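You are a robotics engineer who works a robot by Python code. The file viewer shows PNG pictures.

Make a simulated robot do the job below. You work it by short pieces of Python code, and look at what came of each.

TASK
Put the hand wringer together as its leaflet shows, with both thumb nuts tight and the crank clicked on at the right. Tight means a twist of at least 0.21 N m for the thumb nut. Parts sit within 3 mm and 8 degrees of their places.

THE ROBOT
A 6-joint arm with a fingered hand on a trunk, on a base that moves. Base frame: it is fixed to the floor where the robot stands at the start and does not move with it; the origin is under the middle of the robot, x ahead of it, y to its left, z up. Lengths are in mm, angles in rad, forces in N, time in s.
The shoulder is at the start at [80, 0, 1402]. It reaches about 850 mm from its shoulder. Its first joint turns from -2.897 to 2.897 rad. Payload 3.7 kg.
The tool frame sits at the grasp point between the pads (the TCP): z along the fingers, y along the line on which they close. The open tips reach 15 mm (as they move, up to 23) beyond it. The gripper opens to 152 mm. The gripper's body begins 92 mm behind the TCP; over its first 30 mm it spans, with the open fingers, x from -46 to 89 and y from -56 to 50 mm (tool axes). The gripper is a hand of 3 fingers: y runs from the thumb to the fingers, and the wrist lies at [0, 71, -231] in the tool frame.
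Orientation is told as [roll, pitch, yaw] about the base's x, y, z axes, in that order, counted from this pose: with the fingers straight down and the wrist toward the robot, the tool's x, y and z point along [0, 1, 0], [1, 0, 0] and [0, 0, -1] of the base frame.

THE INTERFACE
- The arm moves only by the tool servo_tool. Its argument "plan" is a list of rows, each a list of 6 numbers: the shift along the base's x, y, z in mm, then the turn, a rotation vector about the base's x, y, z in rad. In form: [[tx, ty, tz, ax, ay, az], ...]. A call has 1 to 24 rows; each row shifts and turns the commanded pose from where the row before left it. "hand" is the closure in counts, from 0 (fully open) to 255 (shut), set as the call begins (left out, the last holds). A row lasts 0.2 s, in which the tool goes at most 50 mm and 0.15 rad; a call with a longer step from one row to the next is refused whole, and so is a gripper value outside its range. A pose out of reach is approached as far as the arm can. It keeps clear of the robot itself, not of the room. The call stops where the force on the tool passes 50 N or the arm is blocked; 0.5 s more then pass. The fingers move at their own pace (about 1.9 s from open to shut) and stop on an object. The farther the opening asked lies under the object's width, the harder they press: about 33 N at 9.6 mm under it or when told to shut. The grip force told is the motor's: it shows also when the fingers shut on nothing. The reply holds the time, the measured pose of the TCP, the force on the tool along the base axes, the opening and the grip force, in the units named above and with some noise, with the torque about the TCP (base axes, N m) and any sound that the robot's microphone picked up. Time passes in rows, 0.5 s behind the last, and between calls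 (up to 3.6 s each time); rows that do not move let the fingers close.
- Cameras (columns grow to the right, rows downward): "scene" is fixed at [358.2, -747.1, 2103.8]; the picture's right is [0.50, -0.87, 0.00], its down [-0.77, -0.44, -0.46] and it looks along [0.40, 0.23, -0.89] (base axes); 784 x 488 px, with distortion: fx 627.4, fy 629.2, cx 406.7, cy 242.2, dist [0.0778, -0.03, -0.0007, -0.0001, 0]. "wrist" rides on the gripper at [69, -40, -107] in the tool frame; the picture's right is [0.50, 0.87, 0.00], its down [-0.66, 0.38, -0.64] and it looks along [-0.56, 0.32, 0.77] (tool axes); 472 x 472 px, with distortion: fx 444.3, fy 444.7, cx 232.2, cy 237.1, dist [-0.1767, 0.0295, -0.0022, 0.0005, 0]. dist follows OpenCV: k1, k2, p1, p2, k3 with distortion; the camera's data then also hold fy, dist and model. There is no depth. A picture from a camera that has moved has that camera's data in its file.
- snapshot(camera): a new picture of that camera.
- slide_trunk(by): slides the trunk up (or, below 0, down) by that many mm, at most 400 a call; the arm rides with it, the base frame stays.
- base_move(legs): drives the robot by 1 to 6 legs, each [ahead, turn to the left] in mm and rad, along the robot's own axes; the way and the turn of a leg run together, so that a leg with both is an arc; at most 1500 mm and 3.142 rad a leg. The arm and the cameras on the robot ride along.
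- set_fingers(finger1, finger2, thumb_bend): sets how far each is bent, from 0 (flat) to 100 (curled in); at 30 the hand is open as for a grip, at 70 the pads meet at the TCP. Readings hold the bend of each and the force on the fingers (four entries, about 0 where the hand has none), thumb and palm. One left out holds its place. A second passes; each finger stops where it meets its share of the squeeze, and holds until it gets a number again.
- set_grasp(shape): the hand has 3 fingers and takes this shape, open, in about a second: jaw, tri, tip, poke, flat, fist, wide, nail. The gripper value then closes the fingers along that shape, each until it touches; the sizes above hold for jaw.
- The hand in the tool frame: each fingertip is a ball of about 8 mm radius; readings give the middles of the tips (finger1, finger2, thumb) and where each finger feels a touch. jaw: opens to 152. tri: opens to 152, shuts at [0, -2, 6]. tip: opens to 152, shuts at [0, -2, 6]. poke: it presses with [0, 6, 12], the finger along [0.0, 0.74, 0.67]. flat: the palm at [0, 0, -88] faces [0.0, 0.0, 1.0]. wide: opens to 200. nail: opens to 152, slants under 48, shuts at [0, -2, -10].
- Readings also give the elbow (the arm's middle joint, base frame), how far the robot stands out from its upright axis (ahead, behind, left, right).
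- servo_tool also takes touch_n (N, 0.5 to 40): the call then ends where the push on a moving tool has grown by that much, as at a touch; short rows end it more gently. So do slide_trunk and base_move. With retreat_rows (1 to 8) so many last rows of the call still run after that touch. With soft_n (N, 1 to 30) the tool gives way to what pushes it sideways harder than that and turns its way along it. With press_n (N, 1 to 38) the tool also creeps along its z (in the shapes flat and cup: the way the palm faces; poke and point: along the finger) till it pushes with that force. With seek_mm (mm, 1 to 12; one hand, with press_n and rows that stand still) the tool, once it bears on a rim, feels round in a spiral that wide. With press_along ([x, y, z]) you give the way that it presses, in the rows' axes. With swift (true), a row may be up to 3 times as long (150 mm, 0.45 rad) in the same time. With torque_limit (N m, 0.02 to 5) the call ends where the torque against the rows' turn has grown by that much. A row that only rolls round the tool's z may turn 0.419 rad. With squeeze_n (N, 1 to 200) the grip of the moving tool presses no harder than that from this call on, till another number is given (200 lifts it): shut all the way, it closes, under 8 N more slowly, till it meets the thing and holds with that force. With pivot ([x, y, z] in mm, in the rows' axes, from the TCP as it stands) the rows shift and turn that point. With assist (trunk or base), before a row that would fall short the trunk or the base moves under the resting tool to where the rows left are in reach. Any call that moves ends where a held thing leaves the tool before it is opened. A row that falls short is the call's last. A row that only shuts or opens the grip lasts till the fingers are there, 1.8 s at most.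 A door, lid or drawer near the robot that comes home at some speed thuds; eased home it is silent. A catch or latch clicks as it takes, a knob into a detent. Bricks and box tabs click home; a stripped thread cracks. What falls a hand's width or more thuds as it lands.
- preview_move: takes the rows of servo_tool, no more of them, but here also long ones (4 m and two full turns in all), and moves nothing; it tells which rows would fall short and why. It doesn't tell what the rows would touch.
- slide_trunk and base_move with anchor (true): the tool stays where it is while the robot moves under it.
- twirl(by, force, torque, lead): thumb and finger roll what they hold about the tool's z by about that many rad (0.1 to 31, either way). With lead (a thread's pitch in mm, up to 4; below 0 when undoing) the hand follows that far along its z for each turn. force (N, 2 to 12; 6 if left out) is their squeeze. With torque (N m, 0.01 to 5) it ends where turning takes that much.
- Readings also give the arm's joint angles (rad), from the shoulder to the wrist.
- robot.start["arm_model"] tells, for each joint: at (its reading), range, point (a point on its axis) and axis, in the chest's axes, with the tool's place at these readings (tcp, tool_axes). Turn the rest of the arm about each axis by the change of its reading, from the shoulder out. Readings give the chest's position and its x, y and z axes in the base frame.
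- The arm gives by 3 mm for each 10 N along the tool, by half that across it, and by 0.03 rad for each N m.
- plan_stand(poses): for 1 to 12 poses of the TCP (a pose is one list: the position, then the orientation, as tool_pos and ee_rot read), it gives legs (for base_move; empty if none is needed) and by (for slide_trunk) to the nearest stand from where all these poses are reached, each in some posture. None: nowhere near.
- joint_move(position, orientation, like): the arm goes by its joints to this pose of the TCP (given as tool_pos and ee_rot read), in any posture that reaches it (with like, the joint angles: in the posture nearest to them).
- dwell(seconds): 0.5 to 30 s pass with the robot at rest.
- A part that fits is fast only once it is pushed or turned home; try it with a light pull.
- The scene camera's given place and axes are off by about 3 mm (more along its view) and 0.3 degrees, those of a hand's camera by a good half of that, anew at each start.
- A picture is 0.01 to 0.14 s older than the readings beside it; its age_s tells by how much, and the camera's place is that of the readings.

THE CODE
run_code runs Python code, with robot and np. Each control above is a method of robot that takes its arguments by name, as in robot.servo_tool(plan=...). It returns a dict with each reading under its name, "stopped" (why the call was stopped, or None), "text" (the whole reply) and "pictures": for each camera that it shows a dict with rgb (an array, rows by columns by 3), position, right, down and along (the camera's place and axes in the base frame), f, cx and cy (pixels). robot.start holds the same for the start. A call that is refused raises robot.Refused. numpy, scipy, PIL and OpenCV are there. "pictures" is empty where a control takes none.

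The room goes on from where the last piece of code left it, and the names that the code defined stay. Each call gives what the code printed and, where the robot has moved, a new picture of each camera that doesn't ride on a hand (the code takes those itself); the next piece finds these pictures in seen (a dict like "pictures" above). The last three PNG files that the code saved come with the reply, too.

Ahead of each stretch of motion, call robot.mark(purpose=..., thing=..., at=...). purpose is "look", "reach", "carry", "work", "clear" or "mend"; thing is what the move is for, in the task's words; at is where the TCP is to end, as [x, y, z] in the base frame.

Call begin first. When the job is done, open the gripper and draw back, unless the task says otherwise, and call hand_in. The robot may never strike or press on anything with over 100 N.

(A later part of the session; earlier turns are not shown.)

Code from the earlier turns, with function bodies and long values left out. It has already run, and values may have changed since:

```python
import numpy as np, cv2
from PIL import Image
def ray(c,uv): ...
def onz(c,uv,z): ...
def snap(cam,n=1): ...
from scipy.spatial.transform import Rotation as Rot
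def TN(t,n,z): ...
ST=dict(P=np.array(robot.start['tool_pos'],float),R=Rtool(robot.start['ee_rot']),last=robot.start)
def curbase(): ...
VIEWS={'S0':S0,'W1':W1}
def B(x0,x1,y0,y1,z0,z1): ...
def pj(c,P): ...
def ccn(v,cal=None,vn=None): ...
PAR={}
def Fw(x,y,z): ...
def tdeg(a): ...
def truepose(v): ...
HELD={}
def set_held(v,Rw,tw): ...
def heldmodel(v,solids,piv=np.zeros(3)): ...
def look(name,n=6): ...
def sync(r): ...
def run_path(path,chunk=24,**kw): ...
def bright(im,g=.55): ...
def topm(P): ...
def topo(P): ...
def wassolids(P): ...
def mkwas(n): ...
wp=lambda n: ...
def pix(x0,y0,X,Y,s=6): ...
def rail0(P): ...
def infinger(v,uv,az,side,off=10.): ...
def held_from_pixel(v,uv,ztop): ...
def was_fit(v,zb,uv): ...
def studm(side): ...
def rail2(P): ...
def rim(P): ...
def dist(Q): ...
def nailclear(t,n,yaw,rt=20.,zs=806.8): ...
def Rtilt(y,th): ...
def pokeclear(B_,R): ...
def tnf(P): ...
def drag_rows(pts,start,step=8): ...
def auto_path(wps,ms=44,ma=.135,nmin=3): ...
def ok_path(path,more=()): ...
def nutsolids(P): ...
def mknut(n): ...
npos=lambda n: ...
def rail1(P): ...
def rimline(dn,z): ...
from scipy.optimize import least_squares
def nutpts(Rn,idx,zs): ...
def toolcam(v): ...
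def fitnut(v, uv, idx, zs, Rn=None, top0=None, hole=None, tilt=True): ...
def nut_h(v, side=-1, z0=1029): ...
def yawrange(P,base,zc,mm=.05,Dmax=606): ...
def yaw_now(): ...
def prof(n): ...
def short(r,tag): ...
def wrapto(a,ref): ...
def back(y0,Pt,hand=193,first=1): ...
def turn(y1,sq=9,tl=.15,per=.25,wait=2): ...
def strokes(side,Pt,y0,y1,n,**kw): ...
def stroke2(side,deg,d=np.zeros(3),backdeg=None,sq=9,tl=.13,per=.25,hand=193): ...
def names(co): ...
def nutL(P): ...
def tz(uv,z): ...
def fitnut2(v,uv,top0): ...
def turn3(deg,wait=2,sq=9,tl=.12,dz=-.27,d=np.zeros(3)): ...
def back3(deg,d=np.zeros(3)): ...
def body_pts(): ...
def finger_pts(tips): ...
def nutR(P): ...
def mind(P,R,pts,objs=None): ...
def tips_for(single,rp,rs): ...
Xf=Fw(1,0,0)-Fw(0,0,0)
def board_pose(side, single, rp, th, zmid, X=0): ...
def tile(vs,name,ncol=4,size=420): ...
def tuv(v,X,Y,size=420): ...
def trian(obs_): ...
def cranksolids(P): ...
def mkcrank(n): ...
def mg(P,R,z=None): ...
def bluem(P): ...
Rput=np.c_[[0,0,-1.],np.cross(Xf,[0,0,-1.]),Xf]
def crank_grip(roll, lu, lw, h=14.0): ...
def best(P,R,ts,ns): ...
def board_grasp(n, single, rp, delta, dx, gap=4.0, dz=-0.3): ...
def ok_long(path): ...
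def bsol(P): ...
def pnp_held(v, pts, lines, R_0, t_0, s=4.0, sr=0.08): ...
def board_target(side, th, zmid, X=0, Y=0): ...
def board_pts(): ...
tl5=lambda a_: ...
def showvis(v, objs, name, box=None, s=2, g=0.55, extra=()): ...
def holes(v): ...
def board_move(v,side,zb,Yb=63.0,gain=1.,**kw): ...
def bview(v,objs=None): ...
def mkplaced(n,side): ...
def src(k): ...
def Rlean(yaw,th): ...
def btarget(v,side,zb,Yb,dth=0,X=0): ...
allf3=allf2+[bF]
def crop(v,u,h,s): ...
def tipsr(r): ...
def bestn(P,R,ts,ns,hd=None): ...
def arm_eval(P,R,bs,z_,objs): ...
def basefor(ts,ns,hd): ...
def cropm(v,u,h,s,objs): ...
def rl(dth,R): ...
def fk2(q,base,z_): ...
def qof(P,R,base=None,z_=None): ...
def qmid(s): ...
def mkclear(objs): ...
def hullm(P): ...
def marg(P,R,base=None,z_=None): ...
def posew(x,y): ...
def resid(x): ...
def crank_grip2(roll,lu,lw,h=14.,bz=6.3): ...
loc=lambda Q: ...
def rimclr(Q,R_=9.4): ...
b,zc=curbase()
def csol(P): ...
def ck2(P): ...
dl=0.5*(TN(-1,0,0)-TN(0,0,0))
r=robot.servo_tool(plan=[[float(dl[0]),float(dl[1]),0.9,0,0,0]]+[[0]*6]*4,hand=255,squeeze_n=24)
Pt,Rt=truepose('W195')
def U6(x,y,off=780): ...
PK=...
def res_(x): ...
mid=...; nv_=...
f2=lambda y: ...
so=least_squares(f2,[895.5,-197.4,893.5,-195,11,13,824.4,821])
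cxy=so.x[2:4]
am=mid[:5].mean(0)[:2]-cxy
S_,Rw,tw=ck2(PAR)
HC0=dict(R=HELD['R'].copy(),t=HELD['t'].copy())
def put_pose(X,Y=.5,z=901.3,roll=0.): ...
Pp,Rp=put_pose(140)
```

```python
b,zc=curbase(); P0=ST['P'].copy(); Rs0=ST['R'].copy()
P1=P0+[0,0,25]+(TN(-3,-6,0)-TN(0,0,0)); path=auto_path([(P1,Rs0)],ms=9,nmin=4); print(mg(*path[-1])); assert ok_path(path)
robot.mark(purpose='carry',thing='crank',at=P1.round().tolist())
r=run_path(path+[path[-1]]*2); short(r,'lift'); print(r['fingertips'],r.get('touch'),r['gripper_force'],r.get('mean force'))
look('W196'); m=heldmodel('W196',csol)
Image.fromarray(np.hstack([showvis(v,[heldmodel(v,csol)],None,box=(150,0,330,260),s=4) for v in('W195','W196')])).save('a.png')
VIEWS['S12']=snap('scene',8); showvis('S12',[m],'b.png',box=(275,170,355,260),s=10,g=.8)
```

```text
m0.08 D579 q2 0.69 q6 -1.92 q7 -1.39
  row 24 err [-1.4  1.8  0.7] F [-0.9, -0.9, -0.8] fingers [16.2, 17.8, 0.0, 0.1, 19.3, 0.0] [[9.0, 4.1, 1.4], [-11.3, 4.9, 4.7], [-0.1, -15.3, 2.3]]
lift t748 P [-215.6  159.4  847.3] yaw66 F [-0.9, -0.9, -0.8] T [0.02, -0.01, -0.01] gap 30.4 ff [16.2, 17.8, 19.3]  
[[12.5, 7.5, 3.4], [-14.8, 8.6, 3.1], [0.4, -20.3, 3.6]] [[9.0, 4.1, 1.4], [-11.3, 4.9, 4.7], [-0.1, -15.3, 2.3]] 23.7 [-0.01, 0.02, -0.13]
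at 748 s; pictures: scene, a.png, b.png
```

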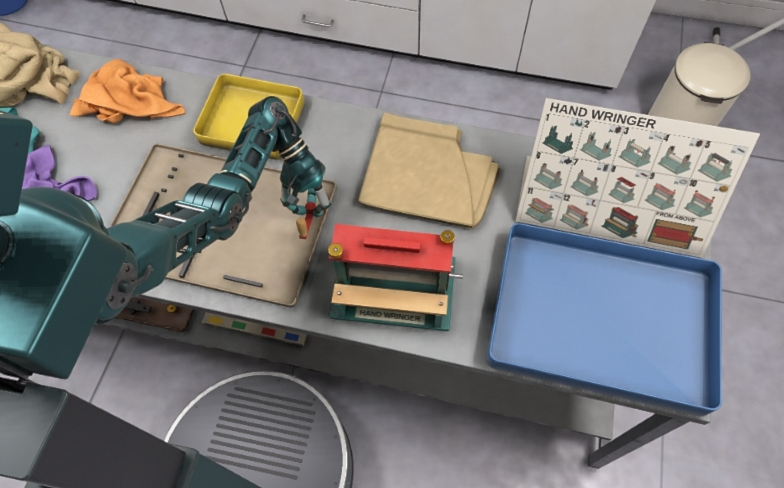

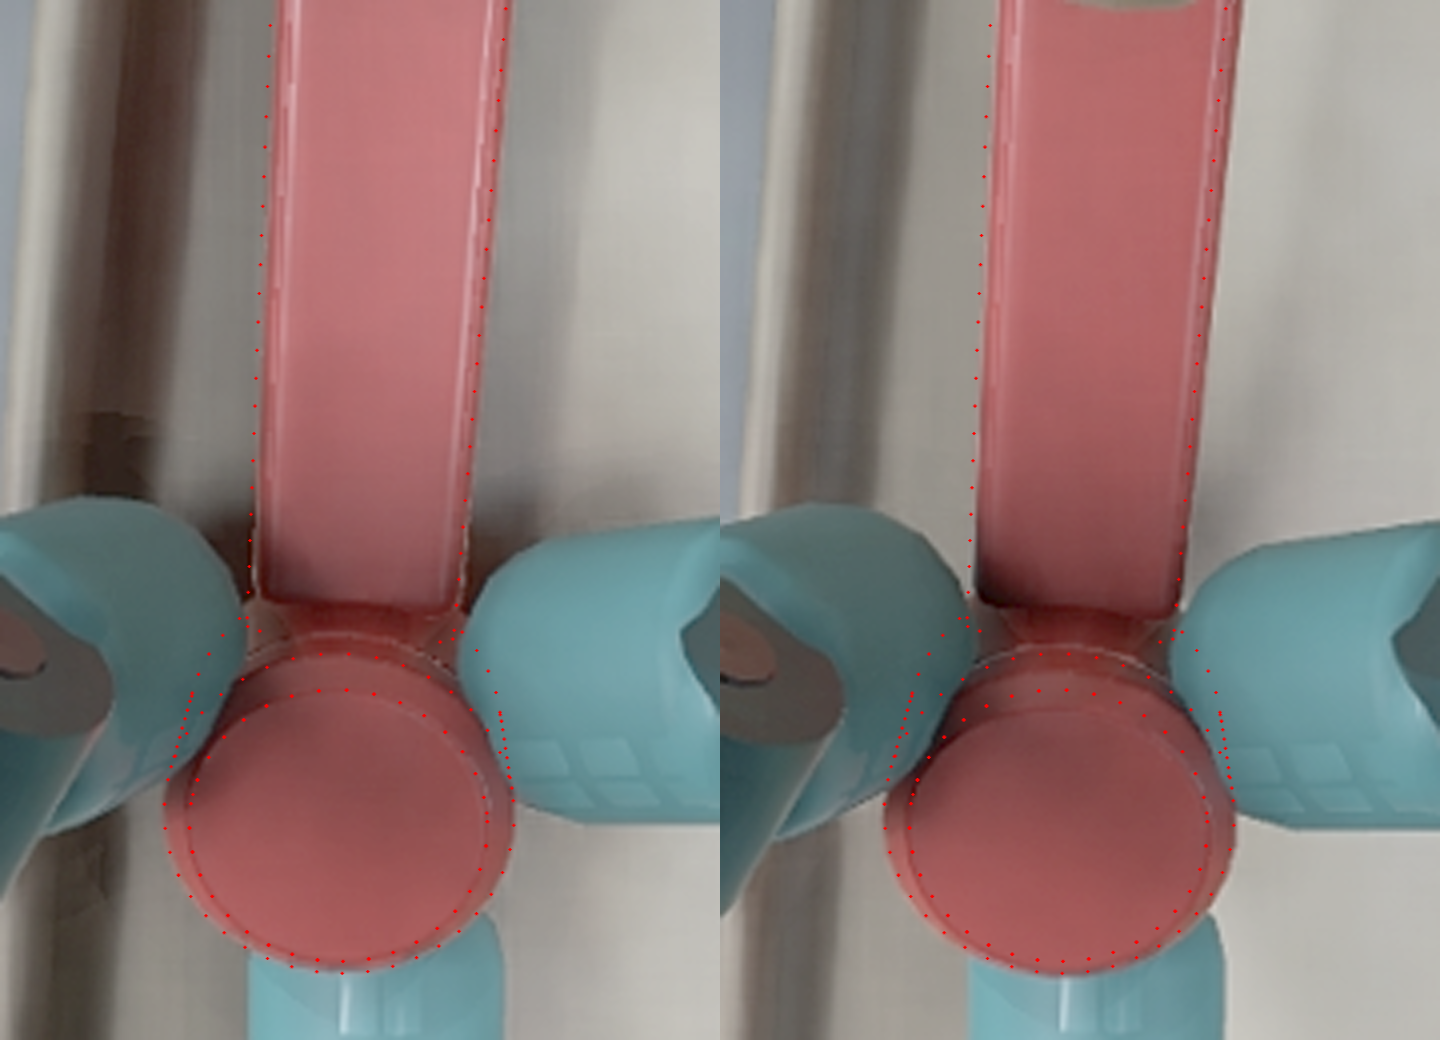

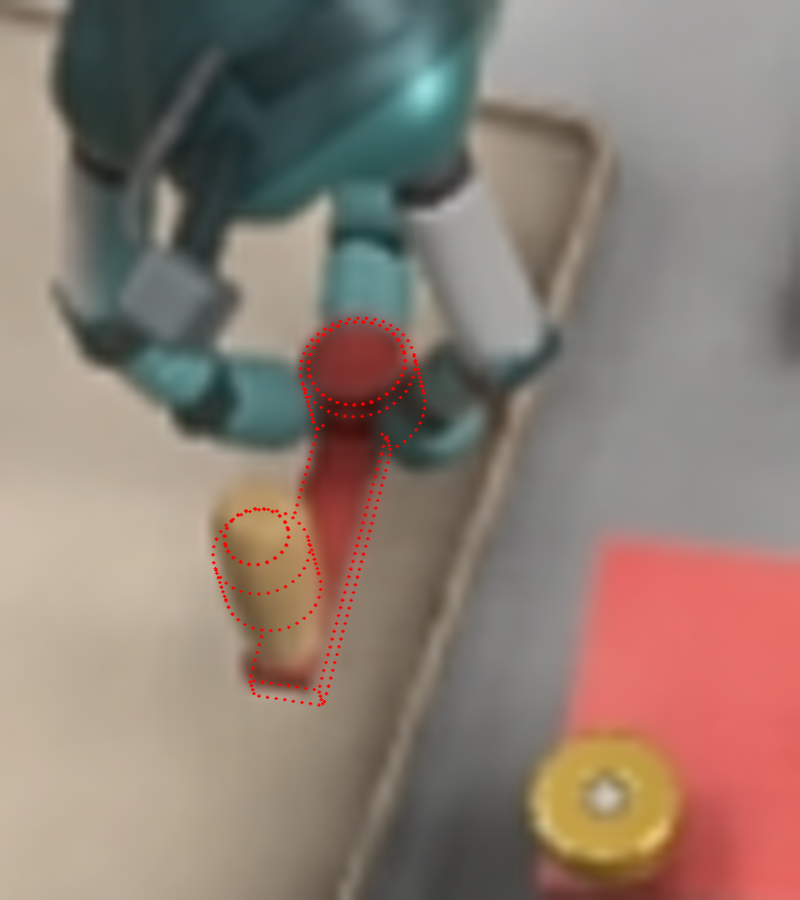

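```python
def armedges(v,ys=(20,45,70,95,120,140)):
    g=VIEWS[v]['rgb'].astype(float); red=g[:,:,0]-g[:,:,1]; E=[]
    for y in ys:
        rw=red[y-2:y+3,195:300].mean(0); th=(np.median(rw[35:55])*.5+np.median(np.r_[rw[:8],rw[-8:]])*.5); i=np.where(rw>th)[0]; l,r_=i[0],i[-1]
        E.append((y,195+l-(rw[l]-th)/(rw[l]-rw[l-1]),195+r_+(rw[r_]-th)/(rw[r_]-rw[r_+1])))
    return E
def U4(x,y,off=720): return (150+(x-off+.5)/4-.5,(y+.5)/4-.5)
def crank_pnp(v,pk,scene=(),prior=(3.,.15),verbose=True):
    Pt,Rt=truepose(v); c=ccn(v); R_0,t_0=HELD['R'].copy(),HELD['t'].copy(); piv=t_0+R_0@[0,0,12]; E=armedges(v)
    def pose(x): M=Rot.from_rotvec(x[3:]).as_matrix(); return M@R_0,piv+M@(t_0-piv)+x[:3]
    def f(x):
        Rl_,tl_=pose(x); Rw=Rt@Rl_; tw=Pt+Rt@tl_; O=Rw.T@(c['position']-tw); out=[]
        def onp(uv,z_): d=ray(c,uv)@Rw; return O+d*((z_-O[2])/d[:,2])[:,None]
        for key,r_,z_ in (('top',PAR['crt'],PAR['chh']),('out',PAR['cr'],PAR['chc']),('seam',PAR['cr'],12.95)):
            if key in pk: out+=list((np.linalg.norm(onp(pk[key],z_)[:,:2],axis=1)-r_)/.15)
        yl=onp([(l,y) for y,l,_ in E],6.7)[:,1]; yr=onp([(r_,y) for y,_,r_ in E],6.7)[:,1]; out+=list((yl-CAW)/.1)+list((yr+CAW)/.1)
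        if 'end' in pk: out+=list((onp(pk['end'],7.8)[:,0]-CEND)/.2)
        if 'handle' in pk: out+=[(min(np.linalg.norm(onp([uv],z_)[0,:2]-[PAR['cL'],0]) for z_ in (38,46,55))-PAR['chr'])/.5 for uv in pk['handle']]
        for sv,Q,uv in scene: out+=list((pj(ccn(sv),(tw+Rw@np.array(Q))[None])[0]-uv)/.5)
        return np.r_[out,x[:3]/prior[0],x[3:]/prior[1]]
    so=least_squares(f,np.zeros(6)); HELD['R'],HELD['t']=pose(so.x); sd=np.sqrt(np.diag(np.linalg.inv(so.jac.T@so.jac)))
    ch=np.degrees(HC0['R'].T@Rot.from_matrix(HELD['R']@HC0['R'].T).as_rotvec())
    print(v,'cost %.1f'%so.cost,'t',HELD['t'].round(2),'turn since pick (crank axes, deg)',ch.round(1),'sd',sd[:3].round(2),np.degrees(sd[3:]).round(1)); return f(so.x)
E=armedges('W195'); c=ccn('W195'); S_,Rw,tw=ck2(PAR)
yl=((onz(c,[(l,y) for y,l,_ in E],813.5)-tw)@Rw)[:,1]; yr=((onz(c,[(r_,y) for y,_,r_ in E],813.5)-tw)@Rw)[:,1]; print(yl.round(2),yr.round(2)); CAW=(yl.mean()-yr.mean())/2
CEND=((onz(c,[U4(355,606,0)],814.6)-tw)@Rw)[0,0]; print(CAW,CEND)
pk195=dict(PK['W195'],end=[U4(355,606,0)]); HELD.update(R=HC0['R'].copy(),t=HC0['t'].copy()); crank_pnp('W195',pk195)
pk196=dict(top=[U4(*p) for p in [(909,830),(1211,835),(1060,708),(1062,970)]],out=[U4(*p) for p in [(884,820),(1236,825),(1063,668),(1062,977)]],seam=[U4(1063,646)],end=[U4(1077,611)])
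print(crank_pnp('W196',pk196).round(1))
pk196['handle']=[U4(1130,11),U4(1075,3),U4(1190,2)]; print(crank_pnp('W196',pk196).round(1))
m=heldmodel('W196',csol)
showvis('W196',[m],'a.png',box=(150,0,330,260),s=4); showvis('S12',[m],'b.png',box=(275,170,355,260),s=10,g=.8)
```

```text
[7.56 7.56 7.59 7.52 7.61 8.09] [ -8.47  -8.42  -8.37  -8.37  -8.31 -10.02]
8.158894171491132 13.491582211872721
W195 cost 117.9 t [-4.01  1.22 14.46] turn since pick (crank axes, deg) [-3.8  0.5  0.5] sd [0.19 0.12 0.31] [0.5 0.6 0.2]
W196 cost 18.1 t [-5.04  1.07 15.62] turn since pick (crank axes, deg) [-1.1 -2.3 -0.2] sd [0.19 0.12 0.3 ] [0.5 0.5 0.2]
[ 1.5  1.9 -1.5  0.9  1.8  0.9  0.3 -1.  -0.7 -0.8 -0.1 -0.2 -0.1  0.2 -2.9 -0.2  0.2  0.2  0.9  2.7 -0.3  2.  -0.4  0.2  0.3  0.4  0.2  0.1]
W196 cost 18.4 t [-5.05  1.05 15.79] turn since pick (crank axes, deg) [-1.  -2.7 -0.3] sd [0.18 0.11 0.28] [0.5 0.4 0.2]
[ 1.7  2.  -1.   1.2  2.   1.   0.7 -0.6 -0.5 -0.8 -0.1 -0.3 -0.2  0.1 -2.9  0.   0.3  0.3  0.9  2.6 -0.4  2.   0.5  0.1  0.6 -0.   0.   0.1  0.   0.   0. ]
at 748 s; pictures: a.png, b.png
```

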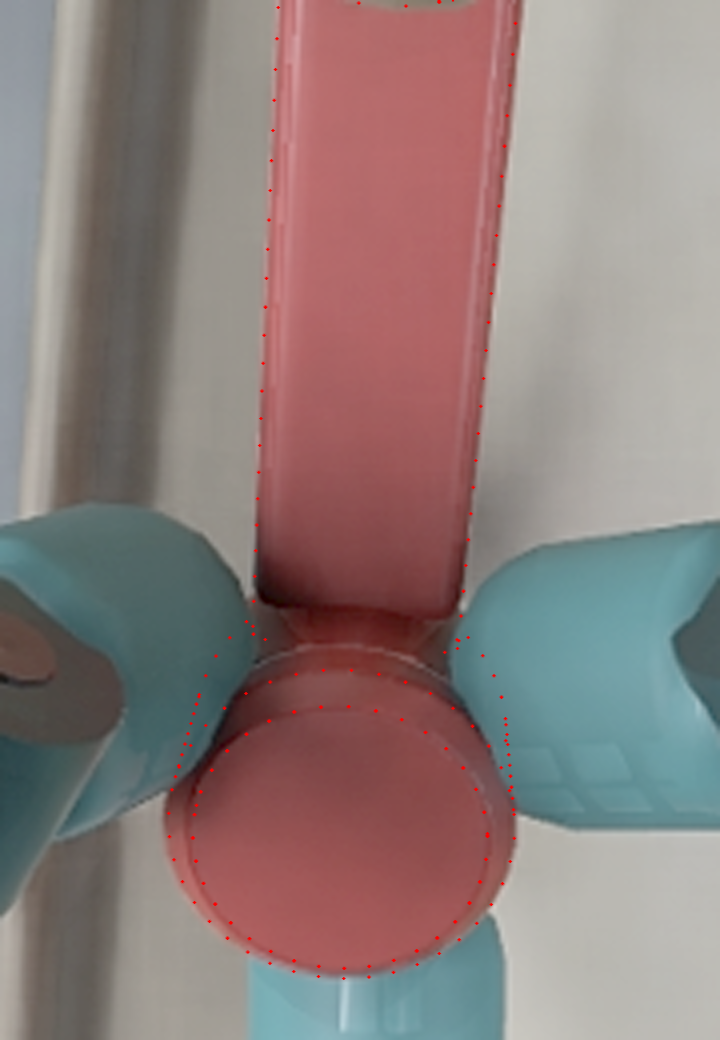

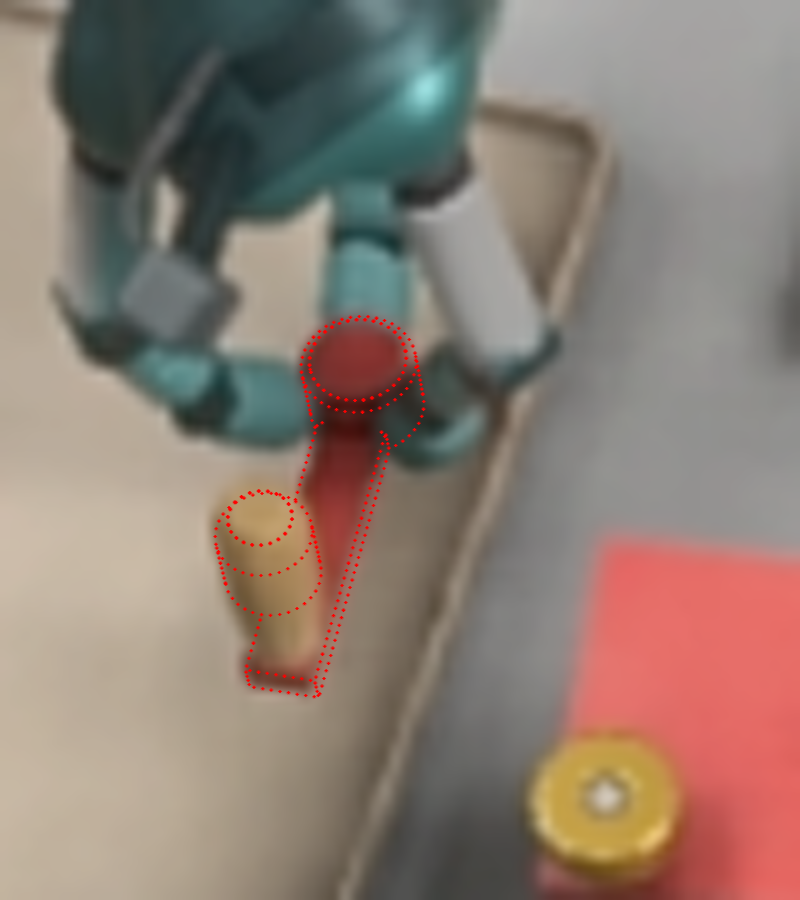

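```python
def armedges(v,ys=(15,35,55,75,95,115)):
    g=VIEWS[v]['rgb'].astype(float); red=g[:,:,0]-g[:,:,1]; E=[]
    for y in ys:
        rw=red[y-2:y+3,195:300].mean(0); th=(np.median(rw[35:55])*.5+np.median(np.r_[rw[:8],rw[-8:]])*.5); i=np.where(rw>th)[0]; l,r_=i[0],i[-1]
        E.append((y,195+l-(rw[l]-th)/(rw[l]-rw[l-1]),195+r_+(rw[r_]-th)/(rw[r_]-rw[r_+1])))
    return E
CAW=7.97
HELD.update(R=HC0['R'].copy(),t=HC0['t'].copy()); print(crank_pnp('W195',pk195).round(1))
print(crank_pnp('W196',{k:pk196[k] for k in pk196 if k!='handle'}).round(1))
m=heldmodel('W196',csol); showvis('S12',[m],'b.png',box=(275,170,355,260),s=10,g=.8)
print('lean',np.degrees(np.arcsin((-HELD['R'].T[:,2])[:2]*[-1,-1])).round(1))
for X_ in (152,134,130):
    Pp,Rp=put_pose(X_); d=mind(Pp,Rp,body_pts(),[bluem]); print(X_,'clr',round(d[0],1),d[1].round(),'cam',tnf(Pp+Rp@[69,-40,-107]).round(),'body only',round(mind(Pp,Rp,body_pts()[:-4],[bluem])[0],1),'fing',round(mind(Pp,Rp,finger_pts(tipsr(19)),[bluem])[0],1))
```

```text
W195 cost 3.4 t [-4.41  0.64 15.04] turn since pick (crank axes, deg) [-1.5 -0.3 -0.2] sd [0.19 0.12 0.31] [0.6 0.6 0.3]
[ 1.1  0.9 -1.1  0.6  0.3  0.3  0.8 -0.8  0.1  0.2 -0.1 -0.   0.2 -0.7 -0.6  0.   0.  -0.1  0.3  0.1  0.8 -0.2  0.   0.  -0.  -0.1  0.1 -0. ]
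W196 cost 3.6 t [-4.1   0.03 14.5 ] turn since pick (crank axes, deg) [ 0.3 -3.9 -0.6] sd [0.19 0.12 0.3 ] [0.6 0.5 0.3]
[ 0.7  1.  -0.5  0.6  0.5  0.1  0.8 -0.8 -1.2  0.1 -0.3  0.1 -0.2 -0.3 -0.4  0.3 -0.4  0.2  0.3 -0.3  0.7  0.7 -0.1  0.  -0.2  0.4  0.3  0.1]
lean [7.6 2.1]
152 clr 4.8 [  69.  -40. -107.] cam [960. 678. 835.] body only 29.5 fing 7.3
134 clr 4.8 [  69.  -40. -107.] cam [942. 676. 835.] body only 13.7 fing 9.8
130 clr 4.3 [  69.  -40. -107.] cam [938. 676. 835.] body only 10.9 fing 10.9
at 748 s; pictures: b.png
```

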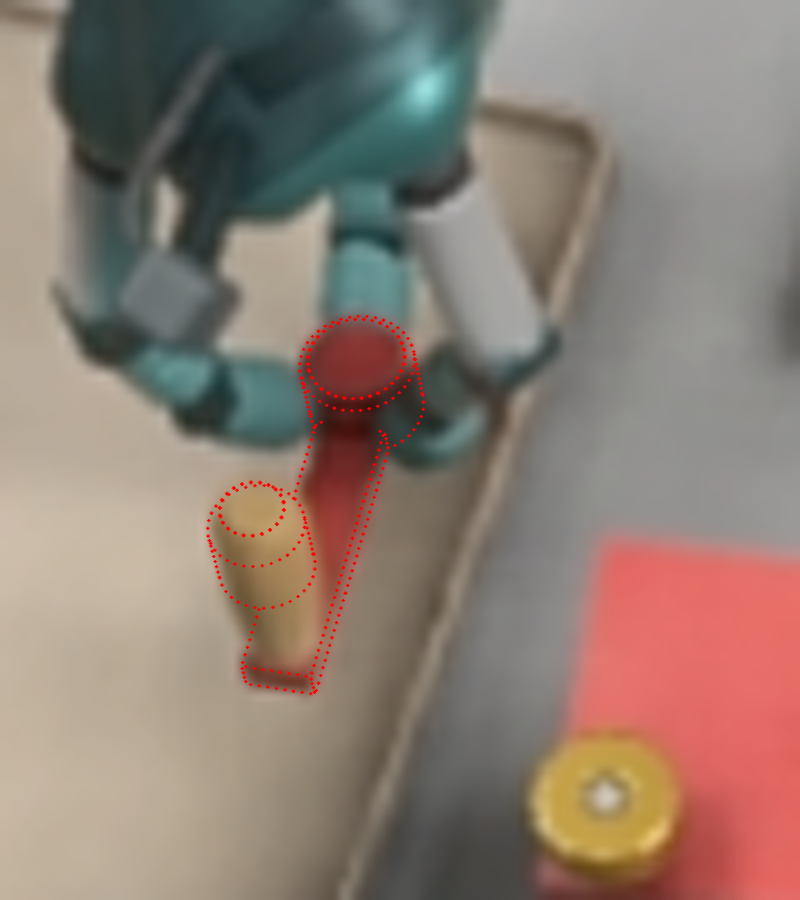

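```python
b,zc=curbase(); P0=ST['P'].copy(); Rs0=ST['R'].copy(); Pp,Rp=put_pose(156)
dv=Rot.from_matrix(Rp@Rs0.T).as_rotvec(); print(np.degrees(np.linalg.norm(dv)),zc)
def arcbase(f,ahead=-60,turn=-np.pi/2):
    h0=b[2]; k=turn*f; Rr=ahead/turn
    return (b[0]+Rr*(np.sin(h0+k)-np.sin(h0)),b[1]-Rr*(np.cos(h0+k)-np.cos(h0)),h0+k)
print(tnf(np.r_[arcbase(1)[:2],0]))
def crank_pts():
    o=[(HELD['t']+HELD['R']@[0,0,z_],13.) for z_ in (6,13)]+[(HELD['t']+HELD['R']@[x_,0,4],8.) for x_ in (25,40,55,72)]+[(HELD['t']+HELD['R']@[69.5,0,z_],10.5) for z_ in (20,38,53)]
    return o
hp=body_pts()[::3]+body_pts()[-4:]+finger_pts(tipsr(19))+crank_pts(); Lh=np.array([p for p,_ in hp]); rh_=np.array([r for _,r in hp])
for s in (.2,.35,.5,.65,.8):
    R=Rot.from_rotvec(dv*s).as_matrix()@Rs0; low=((Lh@R.T)[:,2]-rh_).min(); z_=1056-low; o=[]
    for t_ in (380,430,480):
        for n_ in (640,700,760):
            P=TN(t_,n_,z_); o.append('%d,%d:%.2f'%(t_,n_,min(marg(P,R,arcbase(f),zc) for f in (0,.33,.66,1))))
    print(s,'z %.0f'%z_,' '.join(o))
```

```text
124.36287880511793 1350.4
[309.5 241.4   0. ]
0.2 z 1089 380,640:-0.64 380,700:-0.59 380,760:-0.50 430,640:-0.60 430,700:-0.54 430,760:-0.45 480,640:-0.56 480,700:-0.48 480,760:-0.39
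0.35 z 1104 380,640:-0.80 380,700:-0.66 380,760:-0.52 430,640:-0.75 430,700:-0.61 430,760:-0.47 480,640:-0.68 480,700:-0.55 480,760:-0.41
0.5 z 1117 380,640:-0.75 380,700:-0.60 380,760:-0.44 430,640:-0.68 430,700:-0.54 430,760:-0.39 480,640:-0.60 480,700:-0.48 480,760:-0.34
0.65 z 1127 380,640:-0.47 380,700:-0.36 380,760:-0.24 430,640:-0.44 430,700:-0.33 430,760:-0.21 480,640:-0.41 480,700:-0.30 480,760:-0.18
0.8 z 1133 380,640:-0.21 380,700:-0.12 380,760:-0.01 430,640:-0.23 430,700:-0.13 430,760:-0.02 480,640:-0.23 480,700:-0.13 480,760:-0.01
at 748 s; pictures: none, as the robot has not moved
```

```python
c=ccn('S12')
for z_ in (805,850): print('bottom',[tnf(q).round() for q in onz(c,[(515.5,221),(706,258)],z_)])
for z_ in (950,1000,1050,1100): print('top',[tnf(q).round() for q in onz(c,[(546,98),(759,134)],z_)])
def leafm(P):
    Rt_=np.c_[TN(1,0,0)-TN(0,0,0),TN(0,1,0)-TN(0,0,0),[0,0,1]]
    return [B(880,1380,850,1050,803,1090),B(-300,1400,505,1200,780,830)],Rt_,TN(0,0,0)
clr=mkclear([hullm,bluem,leafm])
Lride=495.; bC=arcbase(1); dR_=Lride*np.array([np.cos(bC[2]),np.sin(bC[2]),0]); bD=(bC[0]+dR_[0],bC[1]+dR_[1],bC[2])
DZ=85.
Ph,Rh=put_pose(172,z=901.3+38+DZ)
print('hover',tnf(Ph).round(),marg(Ph,Rh,bD,zc),clr(Ph,Rh,Lh,rh_))
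Rmid=Rot.from_rotvec(dv*.6).as_matrix()@Rs0
def unpack(x):
    X=x.reshape(-1,6); return [(TN(*a[:3]),Rot.from_rotvec(a[3:]/250).as_matrix()@Rn) for a,Rn in zip(X,Rnom)]
Rnom=[Rot.from_rotvec(dv*s).as_matrix()@Rs0 for s in (.12,.3,.5,.7,.8,.9)]
tn_=TN(1,0,0)-TN(0,0,0)
init=np.array([[445,800,900,*(tn_*40)],[430,810,970,*(tn_*80)],[410,810,1050,*(tn_*90)],[380,790,1125,*(tn_*80)],[885,750,1115,*(tn_*50)],[890,700,1075,*(tn_*25)]],float)
def seg(A,Bb,base,out,cl,ss=(.5,1.)):
    dP=Bb[0]-A[0]; dq=Rot.from_matrix(Bb[1]@A[1].T).as_rotvec(); out+=list(dP/70)+list(dq*250/70)
    for s in ss:
        P=A[0]+dP*s; R=Rot.from_rotvec(dq*s).as_matrix()@A[1]
        out+=[max(0,cl-clr(P,R,Lh,rh_))/3,max(0,.14-marg(P,R,base,zc))*30]
def resid(x):
    W=unpack(x); out=[]; S1=[(P0,Rs0)]+W[:4]
    for i in range(4): seg(S1[i],S1[i+1],b,out,(0 if i==0 else 30))
    C_=W[3]
    for f in (.33,.66,1): out.append(max(0,.16-marg(*C_,arcbase(f),zc))*30)
    for f in np.linspace(.15,1,8): out.append(max(0,35-clr(C_[0]+dR_*f,C_[1],Lh,rh_))/3)
    S3=[(C_[0]+dR_,C_[1])]+W[4:]+[(Ph,Rh)]
    for i in range(3): seg(S3[i],S3[i+1],bD,out,30)
    return np.array(out)
so=least_squares(resid,init.ravel(),x_scale=20,max_nfev=40); W=unpack(so.x); print(so.cost)
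for (P,R),bs in zip(W,[b]*4+[bD]*2): print(tnf(P).round(),'dir',[round(float(R[:,2]@a),2) for a in (tn_,TN(0,1,0)-TN(0,0,0),[0,0,1])],'m %.2f clr %.0f'%(marg(P,R,bs,zc),clr(P,R,Lh,rh_)),qof(P,R,bs,zc).round(2))
print([round(marg(*W[3],arcbase(f),zc),2) for f in np.linspace(0,1,7)],qof(*W[3],bC,zc).round(2),qof(Ph,Rh,bD,zc).round(2))
print([round(clr(W[3][0]+dR_*f,W[3][1],Lh,rh_)) for f in np.linspace(0,1,12)])
```

```text
bottom [array([920., 876., 805.]), array([1349.,  871.,  805.])]
bottom [array([917., 850., 850.]), array([1331.,  844.,  850.])]
top [array([ 934., 1127.,  950.]), array([1399., 1118.,  950.])]
top [array([ 929., 1083., 1000.]), array([1374., 1075., 1000.])]
top [array([ 924., 1040., 1050.]), array([1349., 1032., 1050.])]
top [array([ 919.,  996., 1100.]), array([1324.,  988., 1100.])]
hover [ 864.  667. 1023.] 0.4167803462063735 35.00000000000509
6.904293775614236
[450. 813. 879.] dir [-0.11, 0.08, -0.99] m 0.22 clr 13 [ 0.13  0.48  0.    1.42 -0.59 -1.78 -1.74]
[429. 808. 947.] dir [-0.31, 0.24, -0.92] m 0.18 clr 34 [ 0.22  0.39  0.    1.83 -0.31 -1.82 -1.95]
[ 411.  798. 1010.] dir [-0.51, 0.33, -0.8] m 0.15 clr 32 [ 0.35  0.37  0.    2.05  0.04 -1.86 -2.07]
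[ 398.  784. 1067.] dir [-0.67, 0.33, -0.66] m 0.14 clr 52 [ 0.48  0.4   0.    2.14  0.41 -1.87 -2.14]
[ 883.  745. 1057.] dir [-0.85, 0.23, -0.48] m 0.44 clr 64 [-1.18  0.51  0.    1.7   0.63 -1.57 -2.2 ]
[ 874.  706. 1042.] dir [-0.95, 0.09, -0.3] m 0.46 clr 51 [-1.1   0.44  0.    1.59  0.92 -1.55 -2.37]
[np.float64(0.14), np.float64(0.16), np.float64(0.19), np.float64(0.23), np.float64(0.27), np.float64(0.32), np.float64(0.38)] [-1.3   0.6   0.    1.73  0.26 -1.63 -2.08] [-1.06  0.41  0.    1.42  1.16 -1.58 -2.59]
[52, 46, 43, 40, 38, 36, 34, 39, 40, 37, 35, 35]
at 748 s; pictures: none, as the robot has not moved
```

```python
WC=W
for f in (0,.25,.5,.75,1):
    bs=(bC[0]+dR_[0]*f,bC[1]+dR_[1]*f,bC[2]); e=arm_eval(WC[3][0]+dR_*f,WC[3][1],bs,zc,[hullm,bluem,leafm]); print('ride',f,'arm clr %.0f'%e[4],'elbow',tnf(e[2]).round())
path=auto_path(WC[:4],ms=36,ma=.12); print(len(path),[round(marg(P,R),2) for P,R in path]); assert ok_path(path)
robot.mark(purpose='carry',thing='crank',at=WC[3][0].round().tolist())
r=run_path(path,squeeze_n=15); short(r,'up'); print(r['fingertips'],r.get('touch'),r['gripper_force'],r['joint angles'],r['chest position'])
look('W197')
Image.fromarray(np.hstack([showvis(v,[heldmodel(v,csol)],None,box=(150,0,330,260),s=4) for v in('W196','W197')])).save('a.png')
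```

```text
ride 0 arm clr 112 elbow [ 449.  456. 1089.]
ride 0.25 arm clr 85 elbow [ 572.  457. 1089.]
ride 0.5 arm clr 94 elbow [ 696.  457. 1089.]
ride 0.75 arm clr 103 elbow [ 820.  457. 1089.]
ride 1 arm clr 158 elbow [ 944.  457. 1089.]
17 [np.float64(0.09), np.float64(0.11), np.float64(0.15), np.float64(0.18), np.float64(0.22), np.float64(0.23), np.float64(0.22), np.float64(0.2), np.float64(0.18), np.float64(0.17), np.float64(0.16), np.float64(0.15), np.float64(0.15), np.float64(0.14), np.float64(0.14), np.float64(0.14), np.float64(0.14)]
  row 24 err [-2.   0.6 -1.7] F [-0.3, 0.7, -0.8] fingers [7.0, 11.5, 0.0, 0.0, 12.4, 0.1] [[9.3, 4.7, 2.0], [-11.1, 5.3, 4.2], [0.4, -14.9, 2.0]]
up t752 P [-267.5  158.4 1065.3] yaw131 F [-0.3, 0.7, -0.8] T [0.02, 0.0, -0.02] gap 30.5 ff [7.0, 11.5, 12.4]  
[[14.1, 7.5, 3.3], [-14.7, 8.8, 3.8], [0.4, -20.3, 3.6]] [[9.3, 4.7, 2.0], [-11.1, 5.3, 4.2], [0.4, -14.9, 2.0]] 15.3 [0.478, 0.393, 0.0, 2.154, 0.403, -1.874, -2.143] [371.3, -247.4, 1350.4]
at 752 s; pictures: scene, a.png
```

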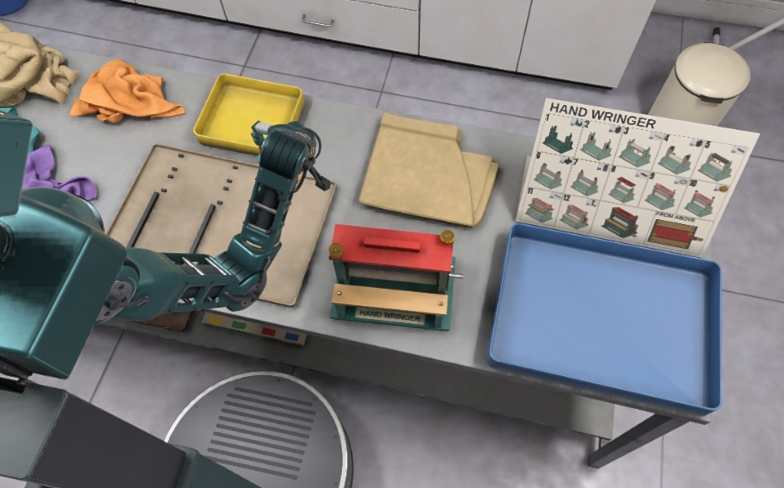

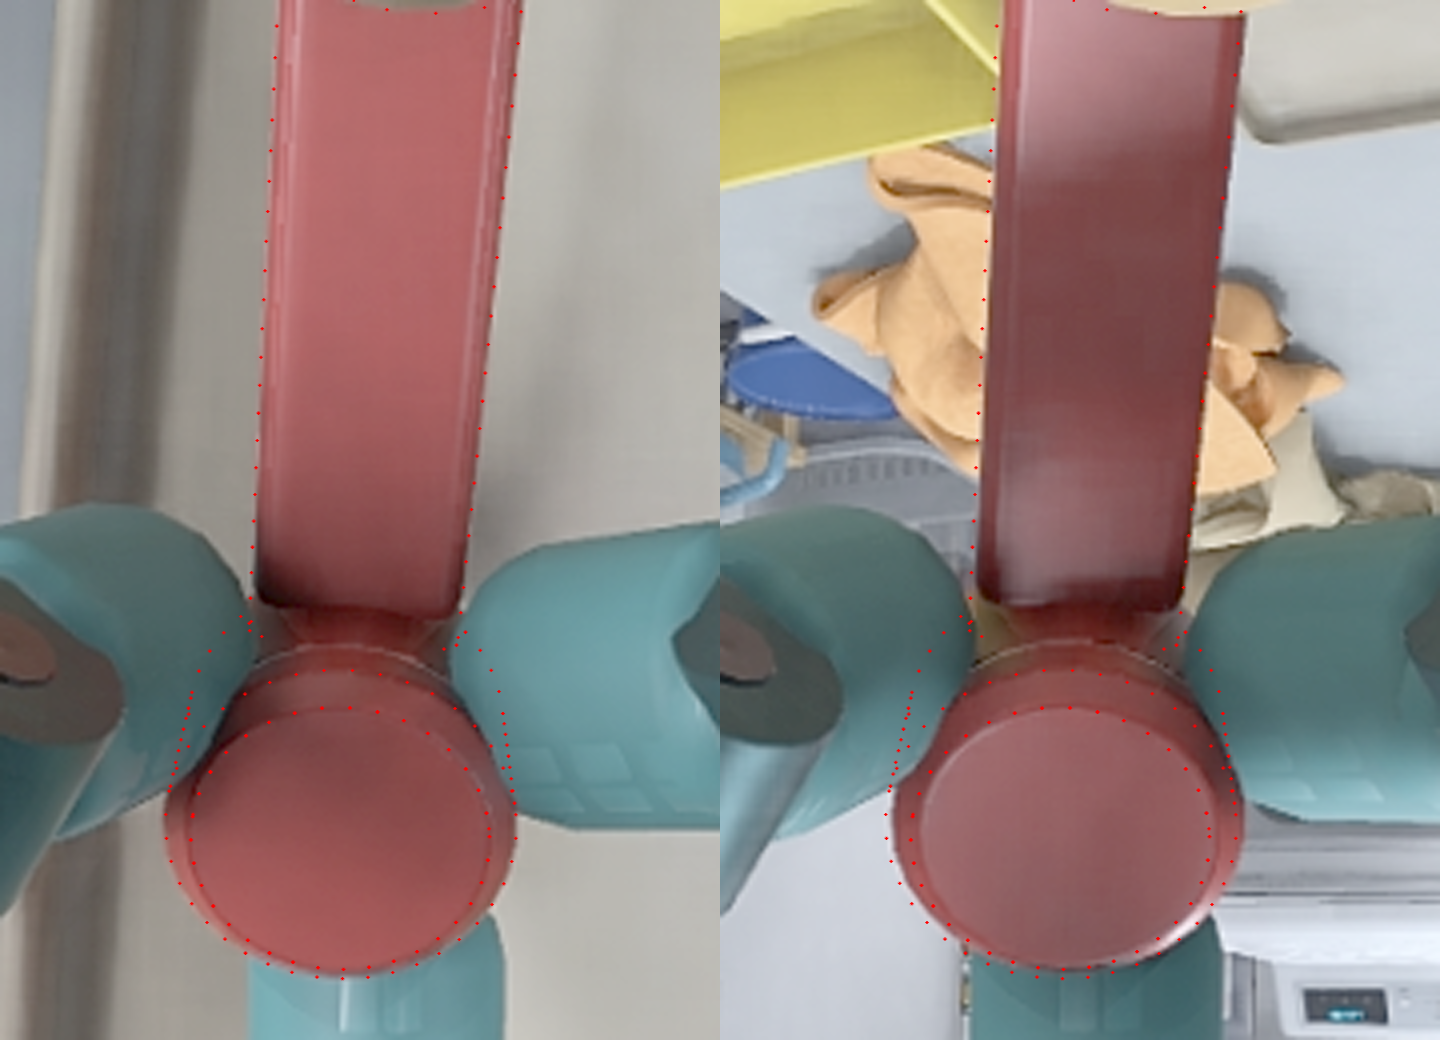

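```python
robot.mark(purpose='carry',thing='crank',at=ST['P'].round().tolist())
r=robot.base_move(legs=[[-60,-1.571]],anchor=True); sync(r); short(r,'turn'); print(r['joint angles'],r['chest position'],r['robot x, y, heading'],r['stands out'],r.get('touch'))
b,zc=curbase(); print(tnf(np.r_[b[:2],0]).round(1),tdeg(b[2]),tnf(ST['P']).round(1))
```

```text
turn t766 P [-263.2  157.7 1067.2] yaw131 F [0.2, -0.3, -0.9] T [0.01, 0.0, 0.02] gap 30.2 ff [6.8, 11.0, 12.6]  
[-1.304, 0.599, 0.0, 1.742, 0.255, -1.635, -2.075] [322.3, -222.4, 1350.4] [318.8, -221.3, -1.276] [268.0, 268.0, 580.0, 304.0] [[10.7, 5.3, 2.5], [-10.4, 4.2, 4.0], [-0.1, -15.2, 1.5]]
[309.  240.5   0. ] -90.47477854465654 [ 401.2  781.8 1067.2]
at 766 s; pictures: scene
```

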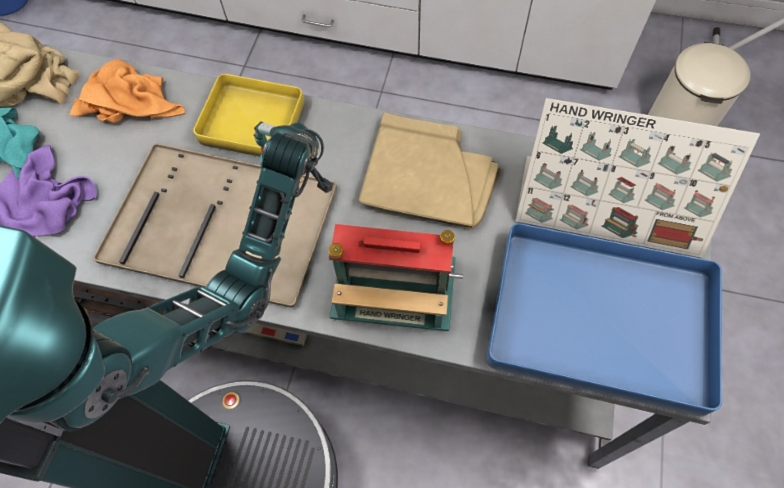

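```python
o=[]
Q=np.array([TN(t_,n_,z_) for t_ in (650,850,1050) for n_ in (0,120,300) for z_ in (0,400,900)])
def sees(cv,Q):
    u=pj(cv,Q); ok=(u>10).all(1)&(u<460).all(1)
    # not hidden by the table top
    O=tnf(cv['position']); T=np.array([tnf(q) for q in Q]); s=(803-O[2])/(T[:,2]-O[2]); nn=O[1]+s*(T[:,1]-O[1])
    return ok&~((s>0)&(s<1)&(nn>505))
for v in VIEWS:
    if 'Rt' in VIEWS[v]: o.append((int(sees(ccn(v),Q).sum()),v))
o.sort(reverse=True); print(o[:24])
sel=[]; 
for n_,v in o:
    if all(np.linalg.norm(ccn(v)['along']-ccn(w)['along'])>.15 or np.linalg.norm(ccn(v)['position']-ccn(w)['position'])>80 for w in sel): sel.append(v)
    if len(sel)==6: break
ims=[]
for v in sel:
    im=bright(VIEWS[v]['rgb']).copy(); cv=ccn(v); ok=sees(cv,Q)
    for u,q in zip(pj(cv,Q)[ok],Q[ok]): cv2.circle(im,(int(u[0]),int(u[1])),3,(255,0,0) if q[2]==0 else (0,200,0),-1)
    cv2.putText(im,v,(4,18),0,.6,(255,0,0),2); ims.append(im)
Image.fromarray(np.vstack([np.hstack(ims[:3]),np.hstack(ims[3:])])).save('a.png')
```

```text
[(9, 'W162'), (9, 'W161'), (8, 'W160'), (6, 'W60'), (5, 'W140'), (5, 'W139'), (5, 'W138'), (5, 'W137'), (4, 'W146'), (4, 'W136'), (4, 'W127'), (4, 'W126'), (4, 'W125'), (4, 'W112'), (4, 'W111'), (4, 'W110'), (4, 'W109'), (4, 'W108'), (3, 'W99'), (3, 'W98'), (3, 'W97'), (3, 'W90'), (3, 'W62'), (3, 'W61')]
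at 766 s; pictures: a.png
```

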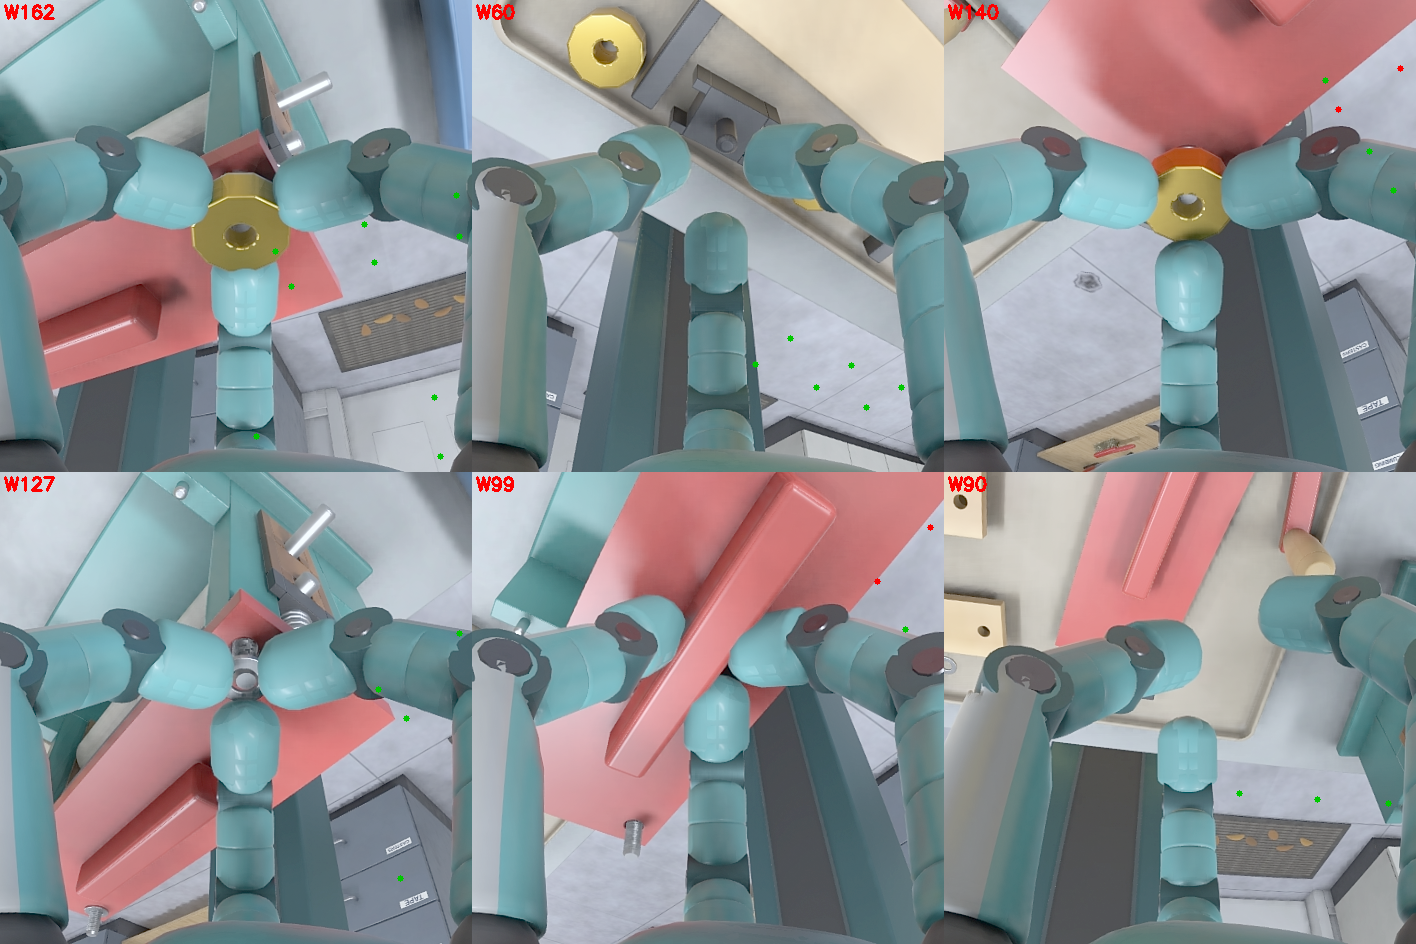

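```python
hd=np.array([np.cos(b[2]),np.sin(b[2]),0])
print([round(clr(ST['P']+hd*s,ST['R'],Lh,rh_)) for s in np.linspace(0,492,10)])
robot.mark(purpose='carry',thing='crank',at=(ST['P']+hd*492).round().tolist())
r=robot.base_move(legs=[[492,0]]); sync(r); short(r,'ride'); print(r['joint angles'],r['chest position'],r['robot x, y, heading'],r.get('touch'))
b,zc=curbase(); print(tnf(np.r_[b[:2],0]).round(1),tdeg(b[2]),tnf(ST['P']).round(1))
look('W198'); m=heldmodel('W198',csol); showvis('W198',allf3+[m,bluem],'a.png',s=2)
```

```text
[49, 43, 40, 37, 35, 33, 31, 38, 42, 43]
ride t769 P [ 207.8  106.3 1066.3] yaw131 F [0.0, -0.3, -0.6] T [0.02, -0.01, 0.05] gap 29.8 ff [6.9, 11.0, 12.8]  
[-1.304, 0.599, 0.0, 1.742, 0.257, -1.635, -2.075] [462.4, -676.5, 1351.4] [461.5, -679.0, -1.267] [[10.8, 4.6, 2.4], [-10.7, 5.5, 4.2], [-0.5, -15.1, 3.8]]
[784.2 237.6   0. ] -90.31892104530823 [ 875.   777.9 1066.3]
at 769 s; pictures: scene, a.png
```

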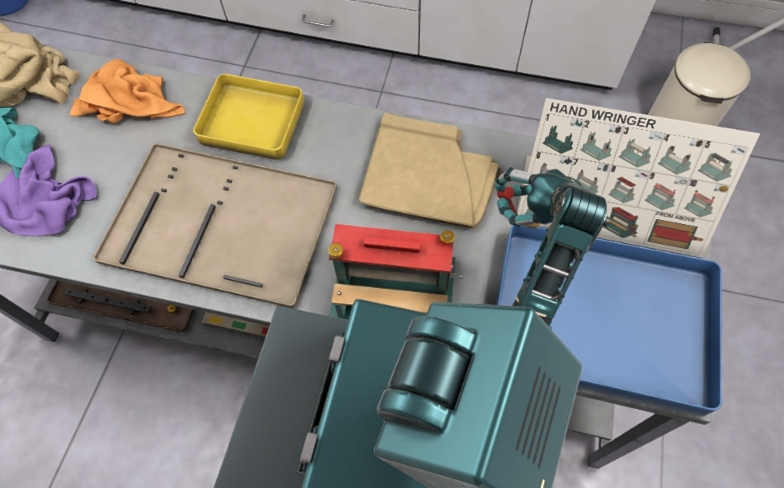

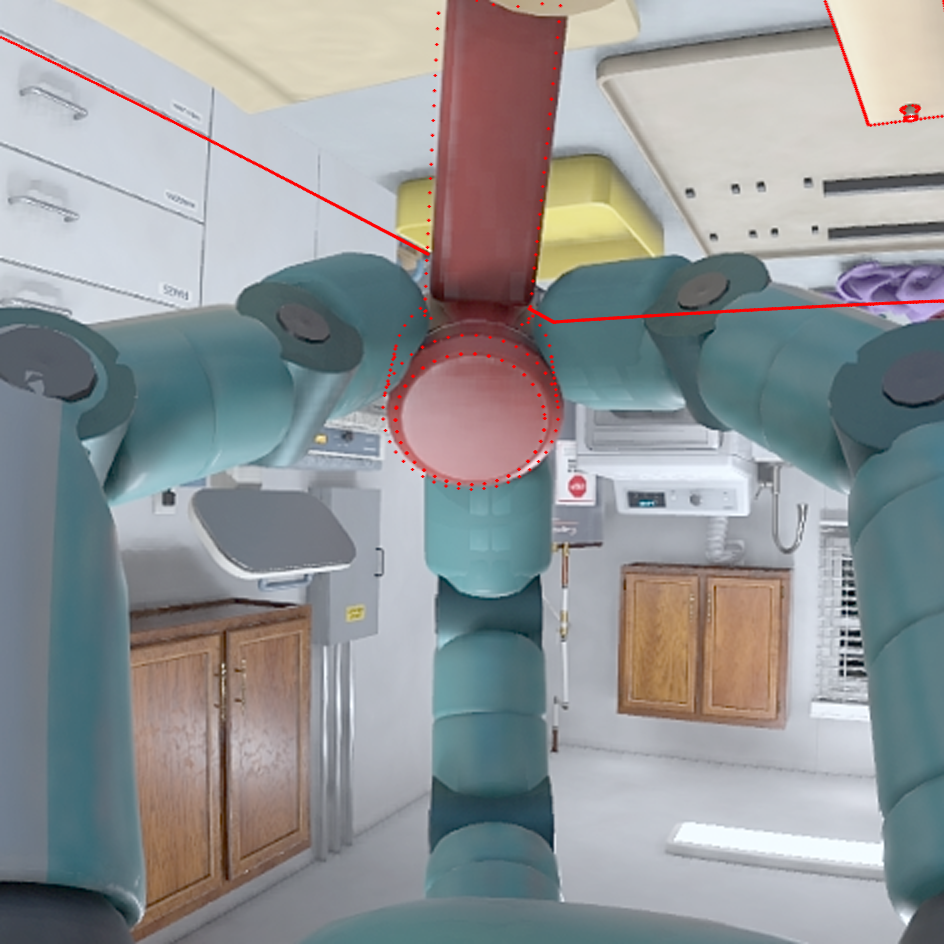

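```python
def circ_edges(v,r_,z_,angs,rad=3.0,sign=0):
    # strongest edge along the radius near the predicted circle
    Pt,Rt=truepose(v); c=ccn(v); Rw=Rt@HELD['R']; tw=Pt+Rt@HELD['t']; g=cv2.GaussianBlur(VIEWS[v]['rgb'].astype(np.float32),(0,0),.6); out=[]
    from scipy.ndimage import map_coordinates
    for a in np.radians(angs):
        prof_=0; ss=np.arange(-rad,rad+.01,.1)
        u0=pj(c,(tw+Rw@[r_*np.cos(a),r_*np.sin(a),z_])[None])[0]; u1=pj(c,(tw+Rw@[r_*np.cos(a+.01),r_*np.sin(a+.01),z_])[None])[0]; tg=(u1-u0)/np.linalg.norm(u1-u0); nr=np.array([-tg[1],tg[0]])
        I=np.mean([[map_coordinates(g[:,:,k],(u0+tg*d_+ss[:,None]*nr).T[::-1],order=3,prefilter=False) for k in range(3)] for d_ in (-1.5,0,1.5)],0)
        gr=np.linalg.norm(np.gradient(I,axis=1),axis=0); i=gr.argmax()
        if 1<i<len(ss)-2: out.append(tuple(u0+ss[i]*nr))
    return out
im=bright(VIEWS['W198']['rgb'])
Image.fromarray(cv2.resize(im[0:260,170:330],None,fx=5,fy=5,interpolation=cv2.INTER_CUBIC)).save('a.png')
print(armedges('W198'))
```

```text
[(15, np.float64(221.9344262295082), np.float64(281.45)), (35, np.float64(220.8125), np.float64(278.57954545454544)), (55, np.float64(219.32478632478632), np.float64(276.9846153846154)), (75, np.float64(218.3357142857143), np.float64(274.65234375)), (95, np.float64(217.77586206896552), np.float64(271.28125)), (115, np.float64(216.78), np.float64(268.85714285714283))]
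at 769 s; pictures: a.png
```

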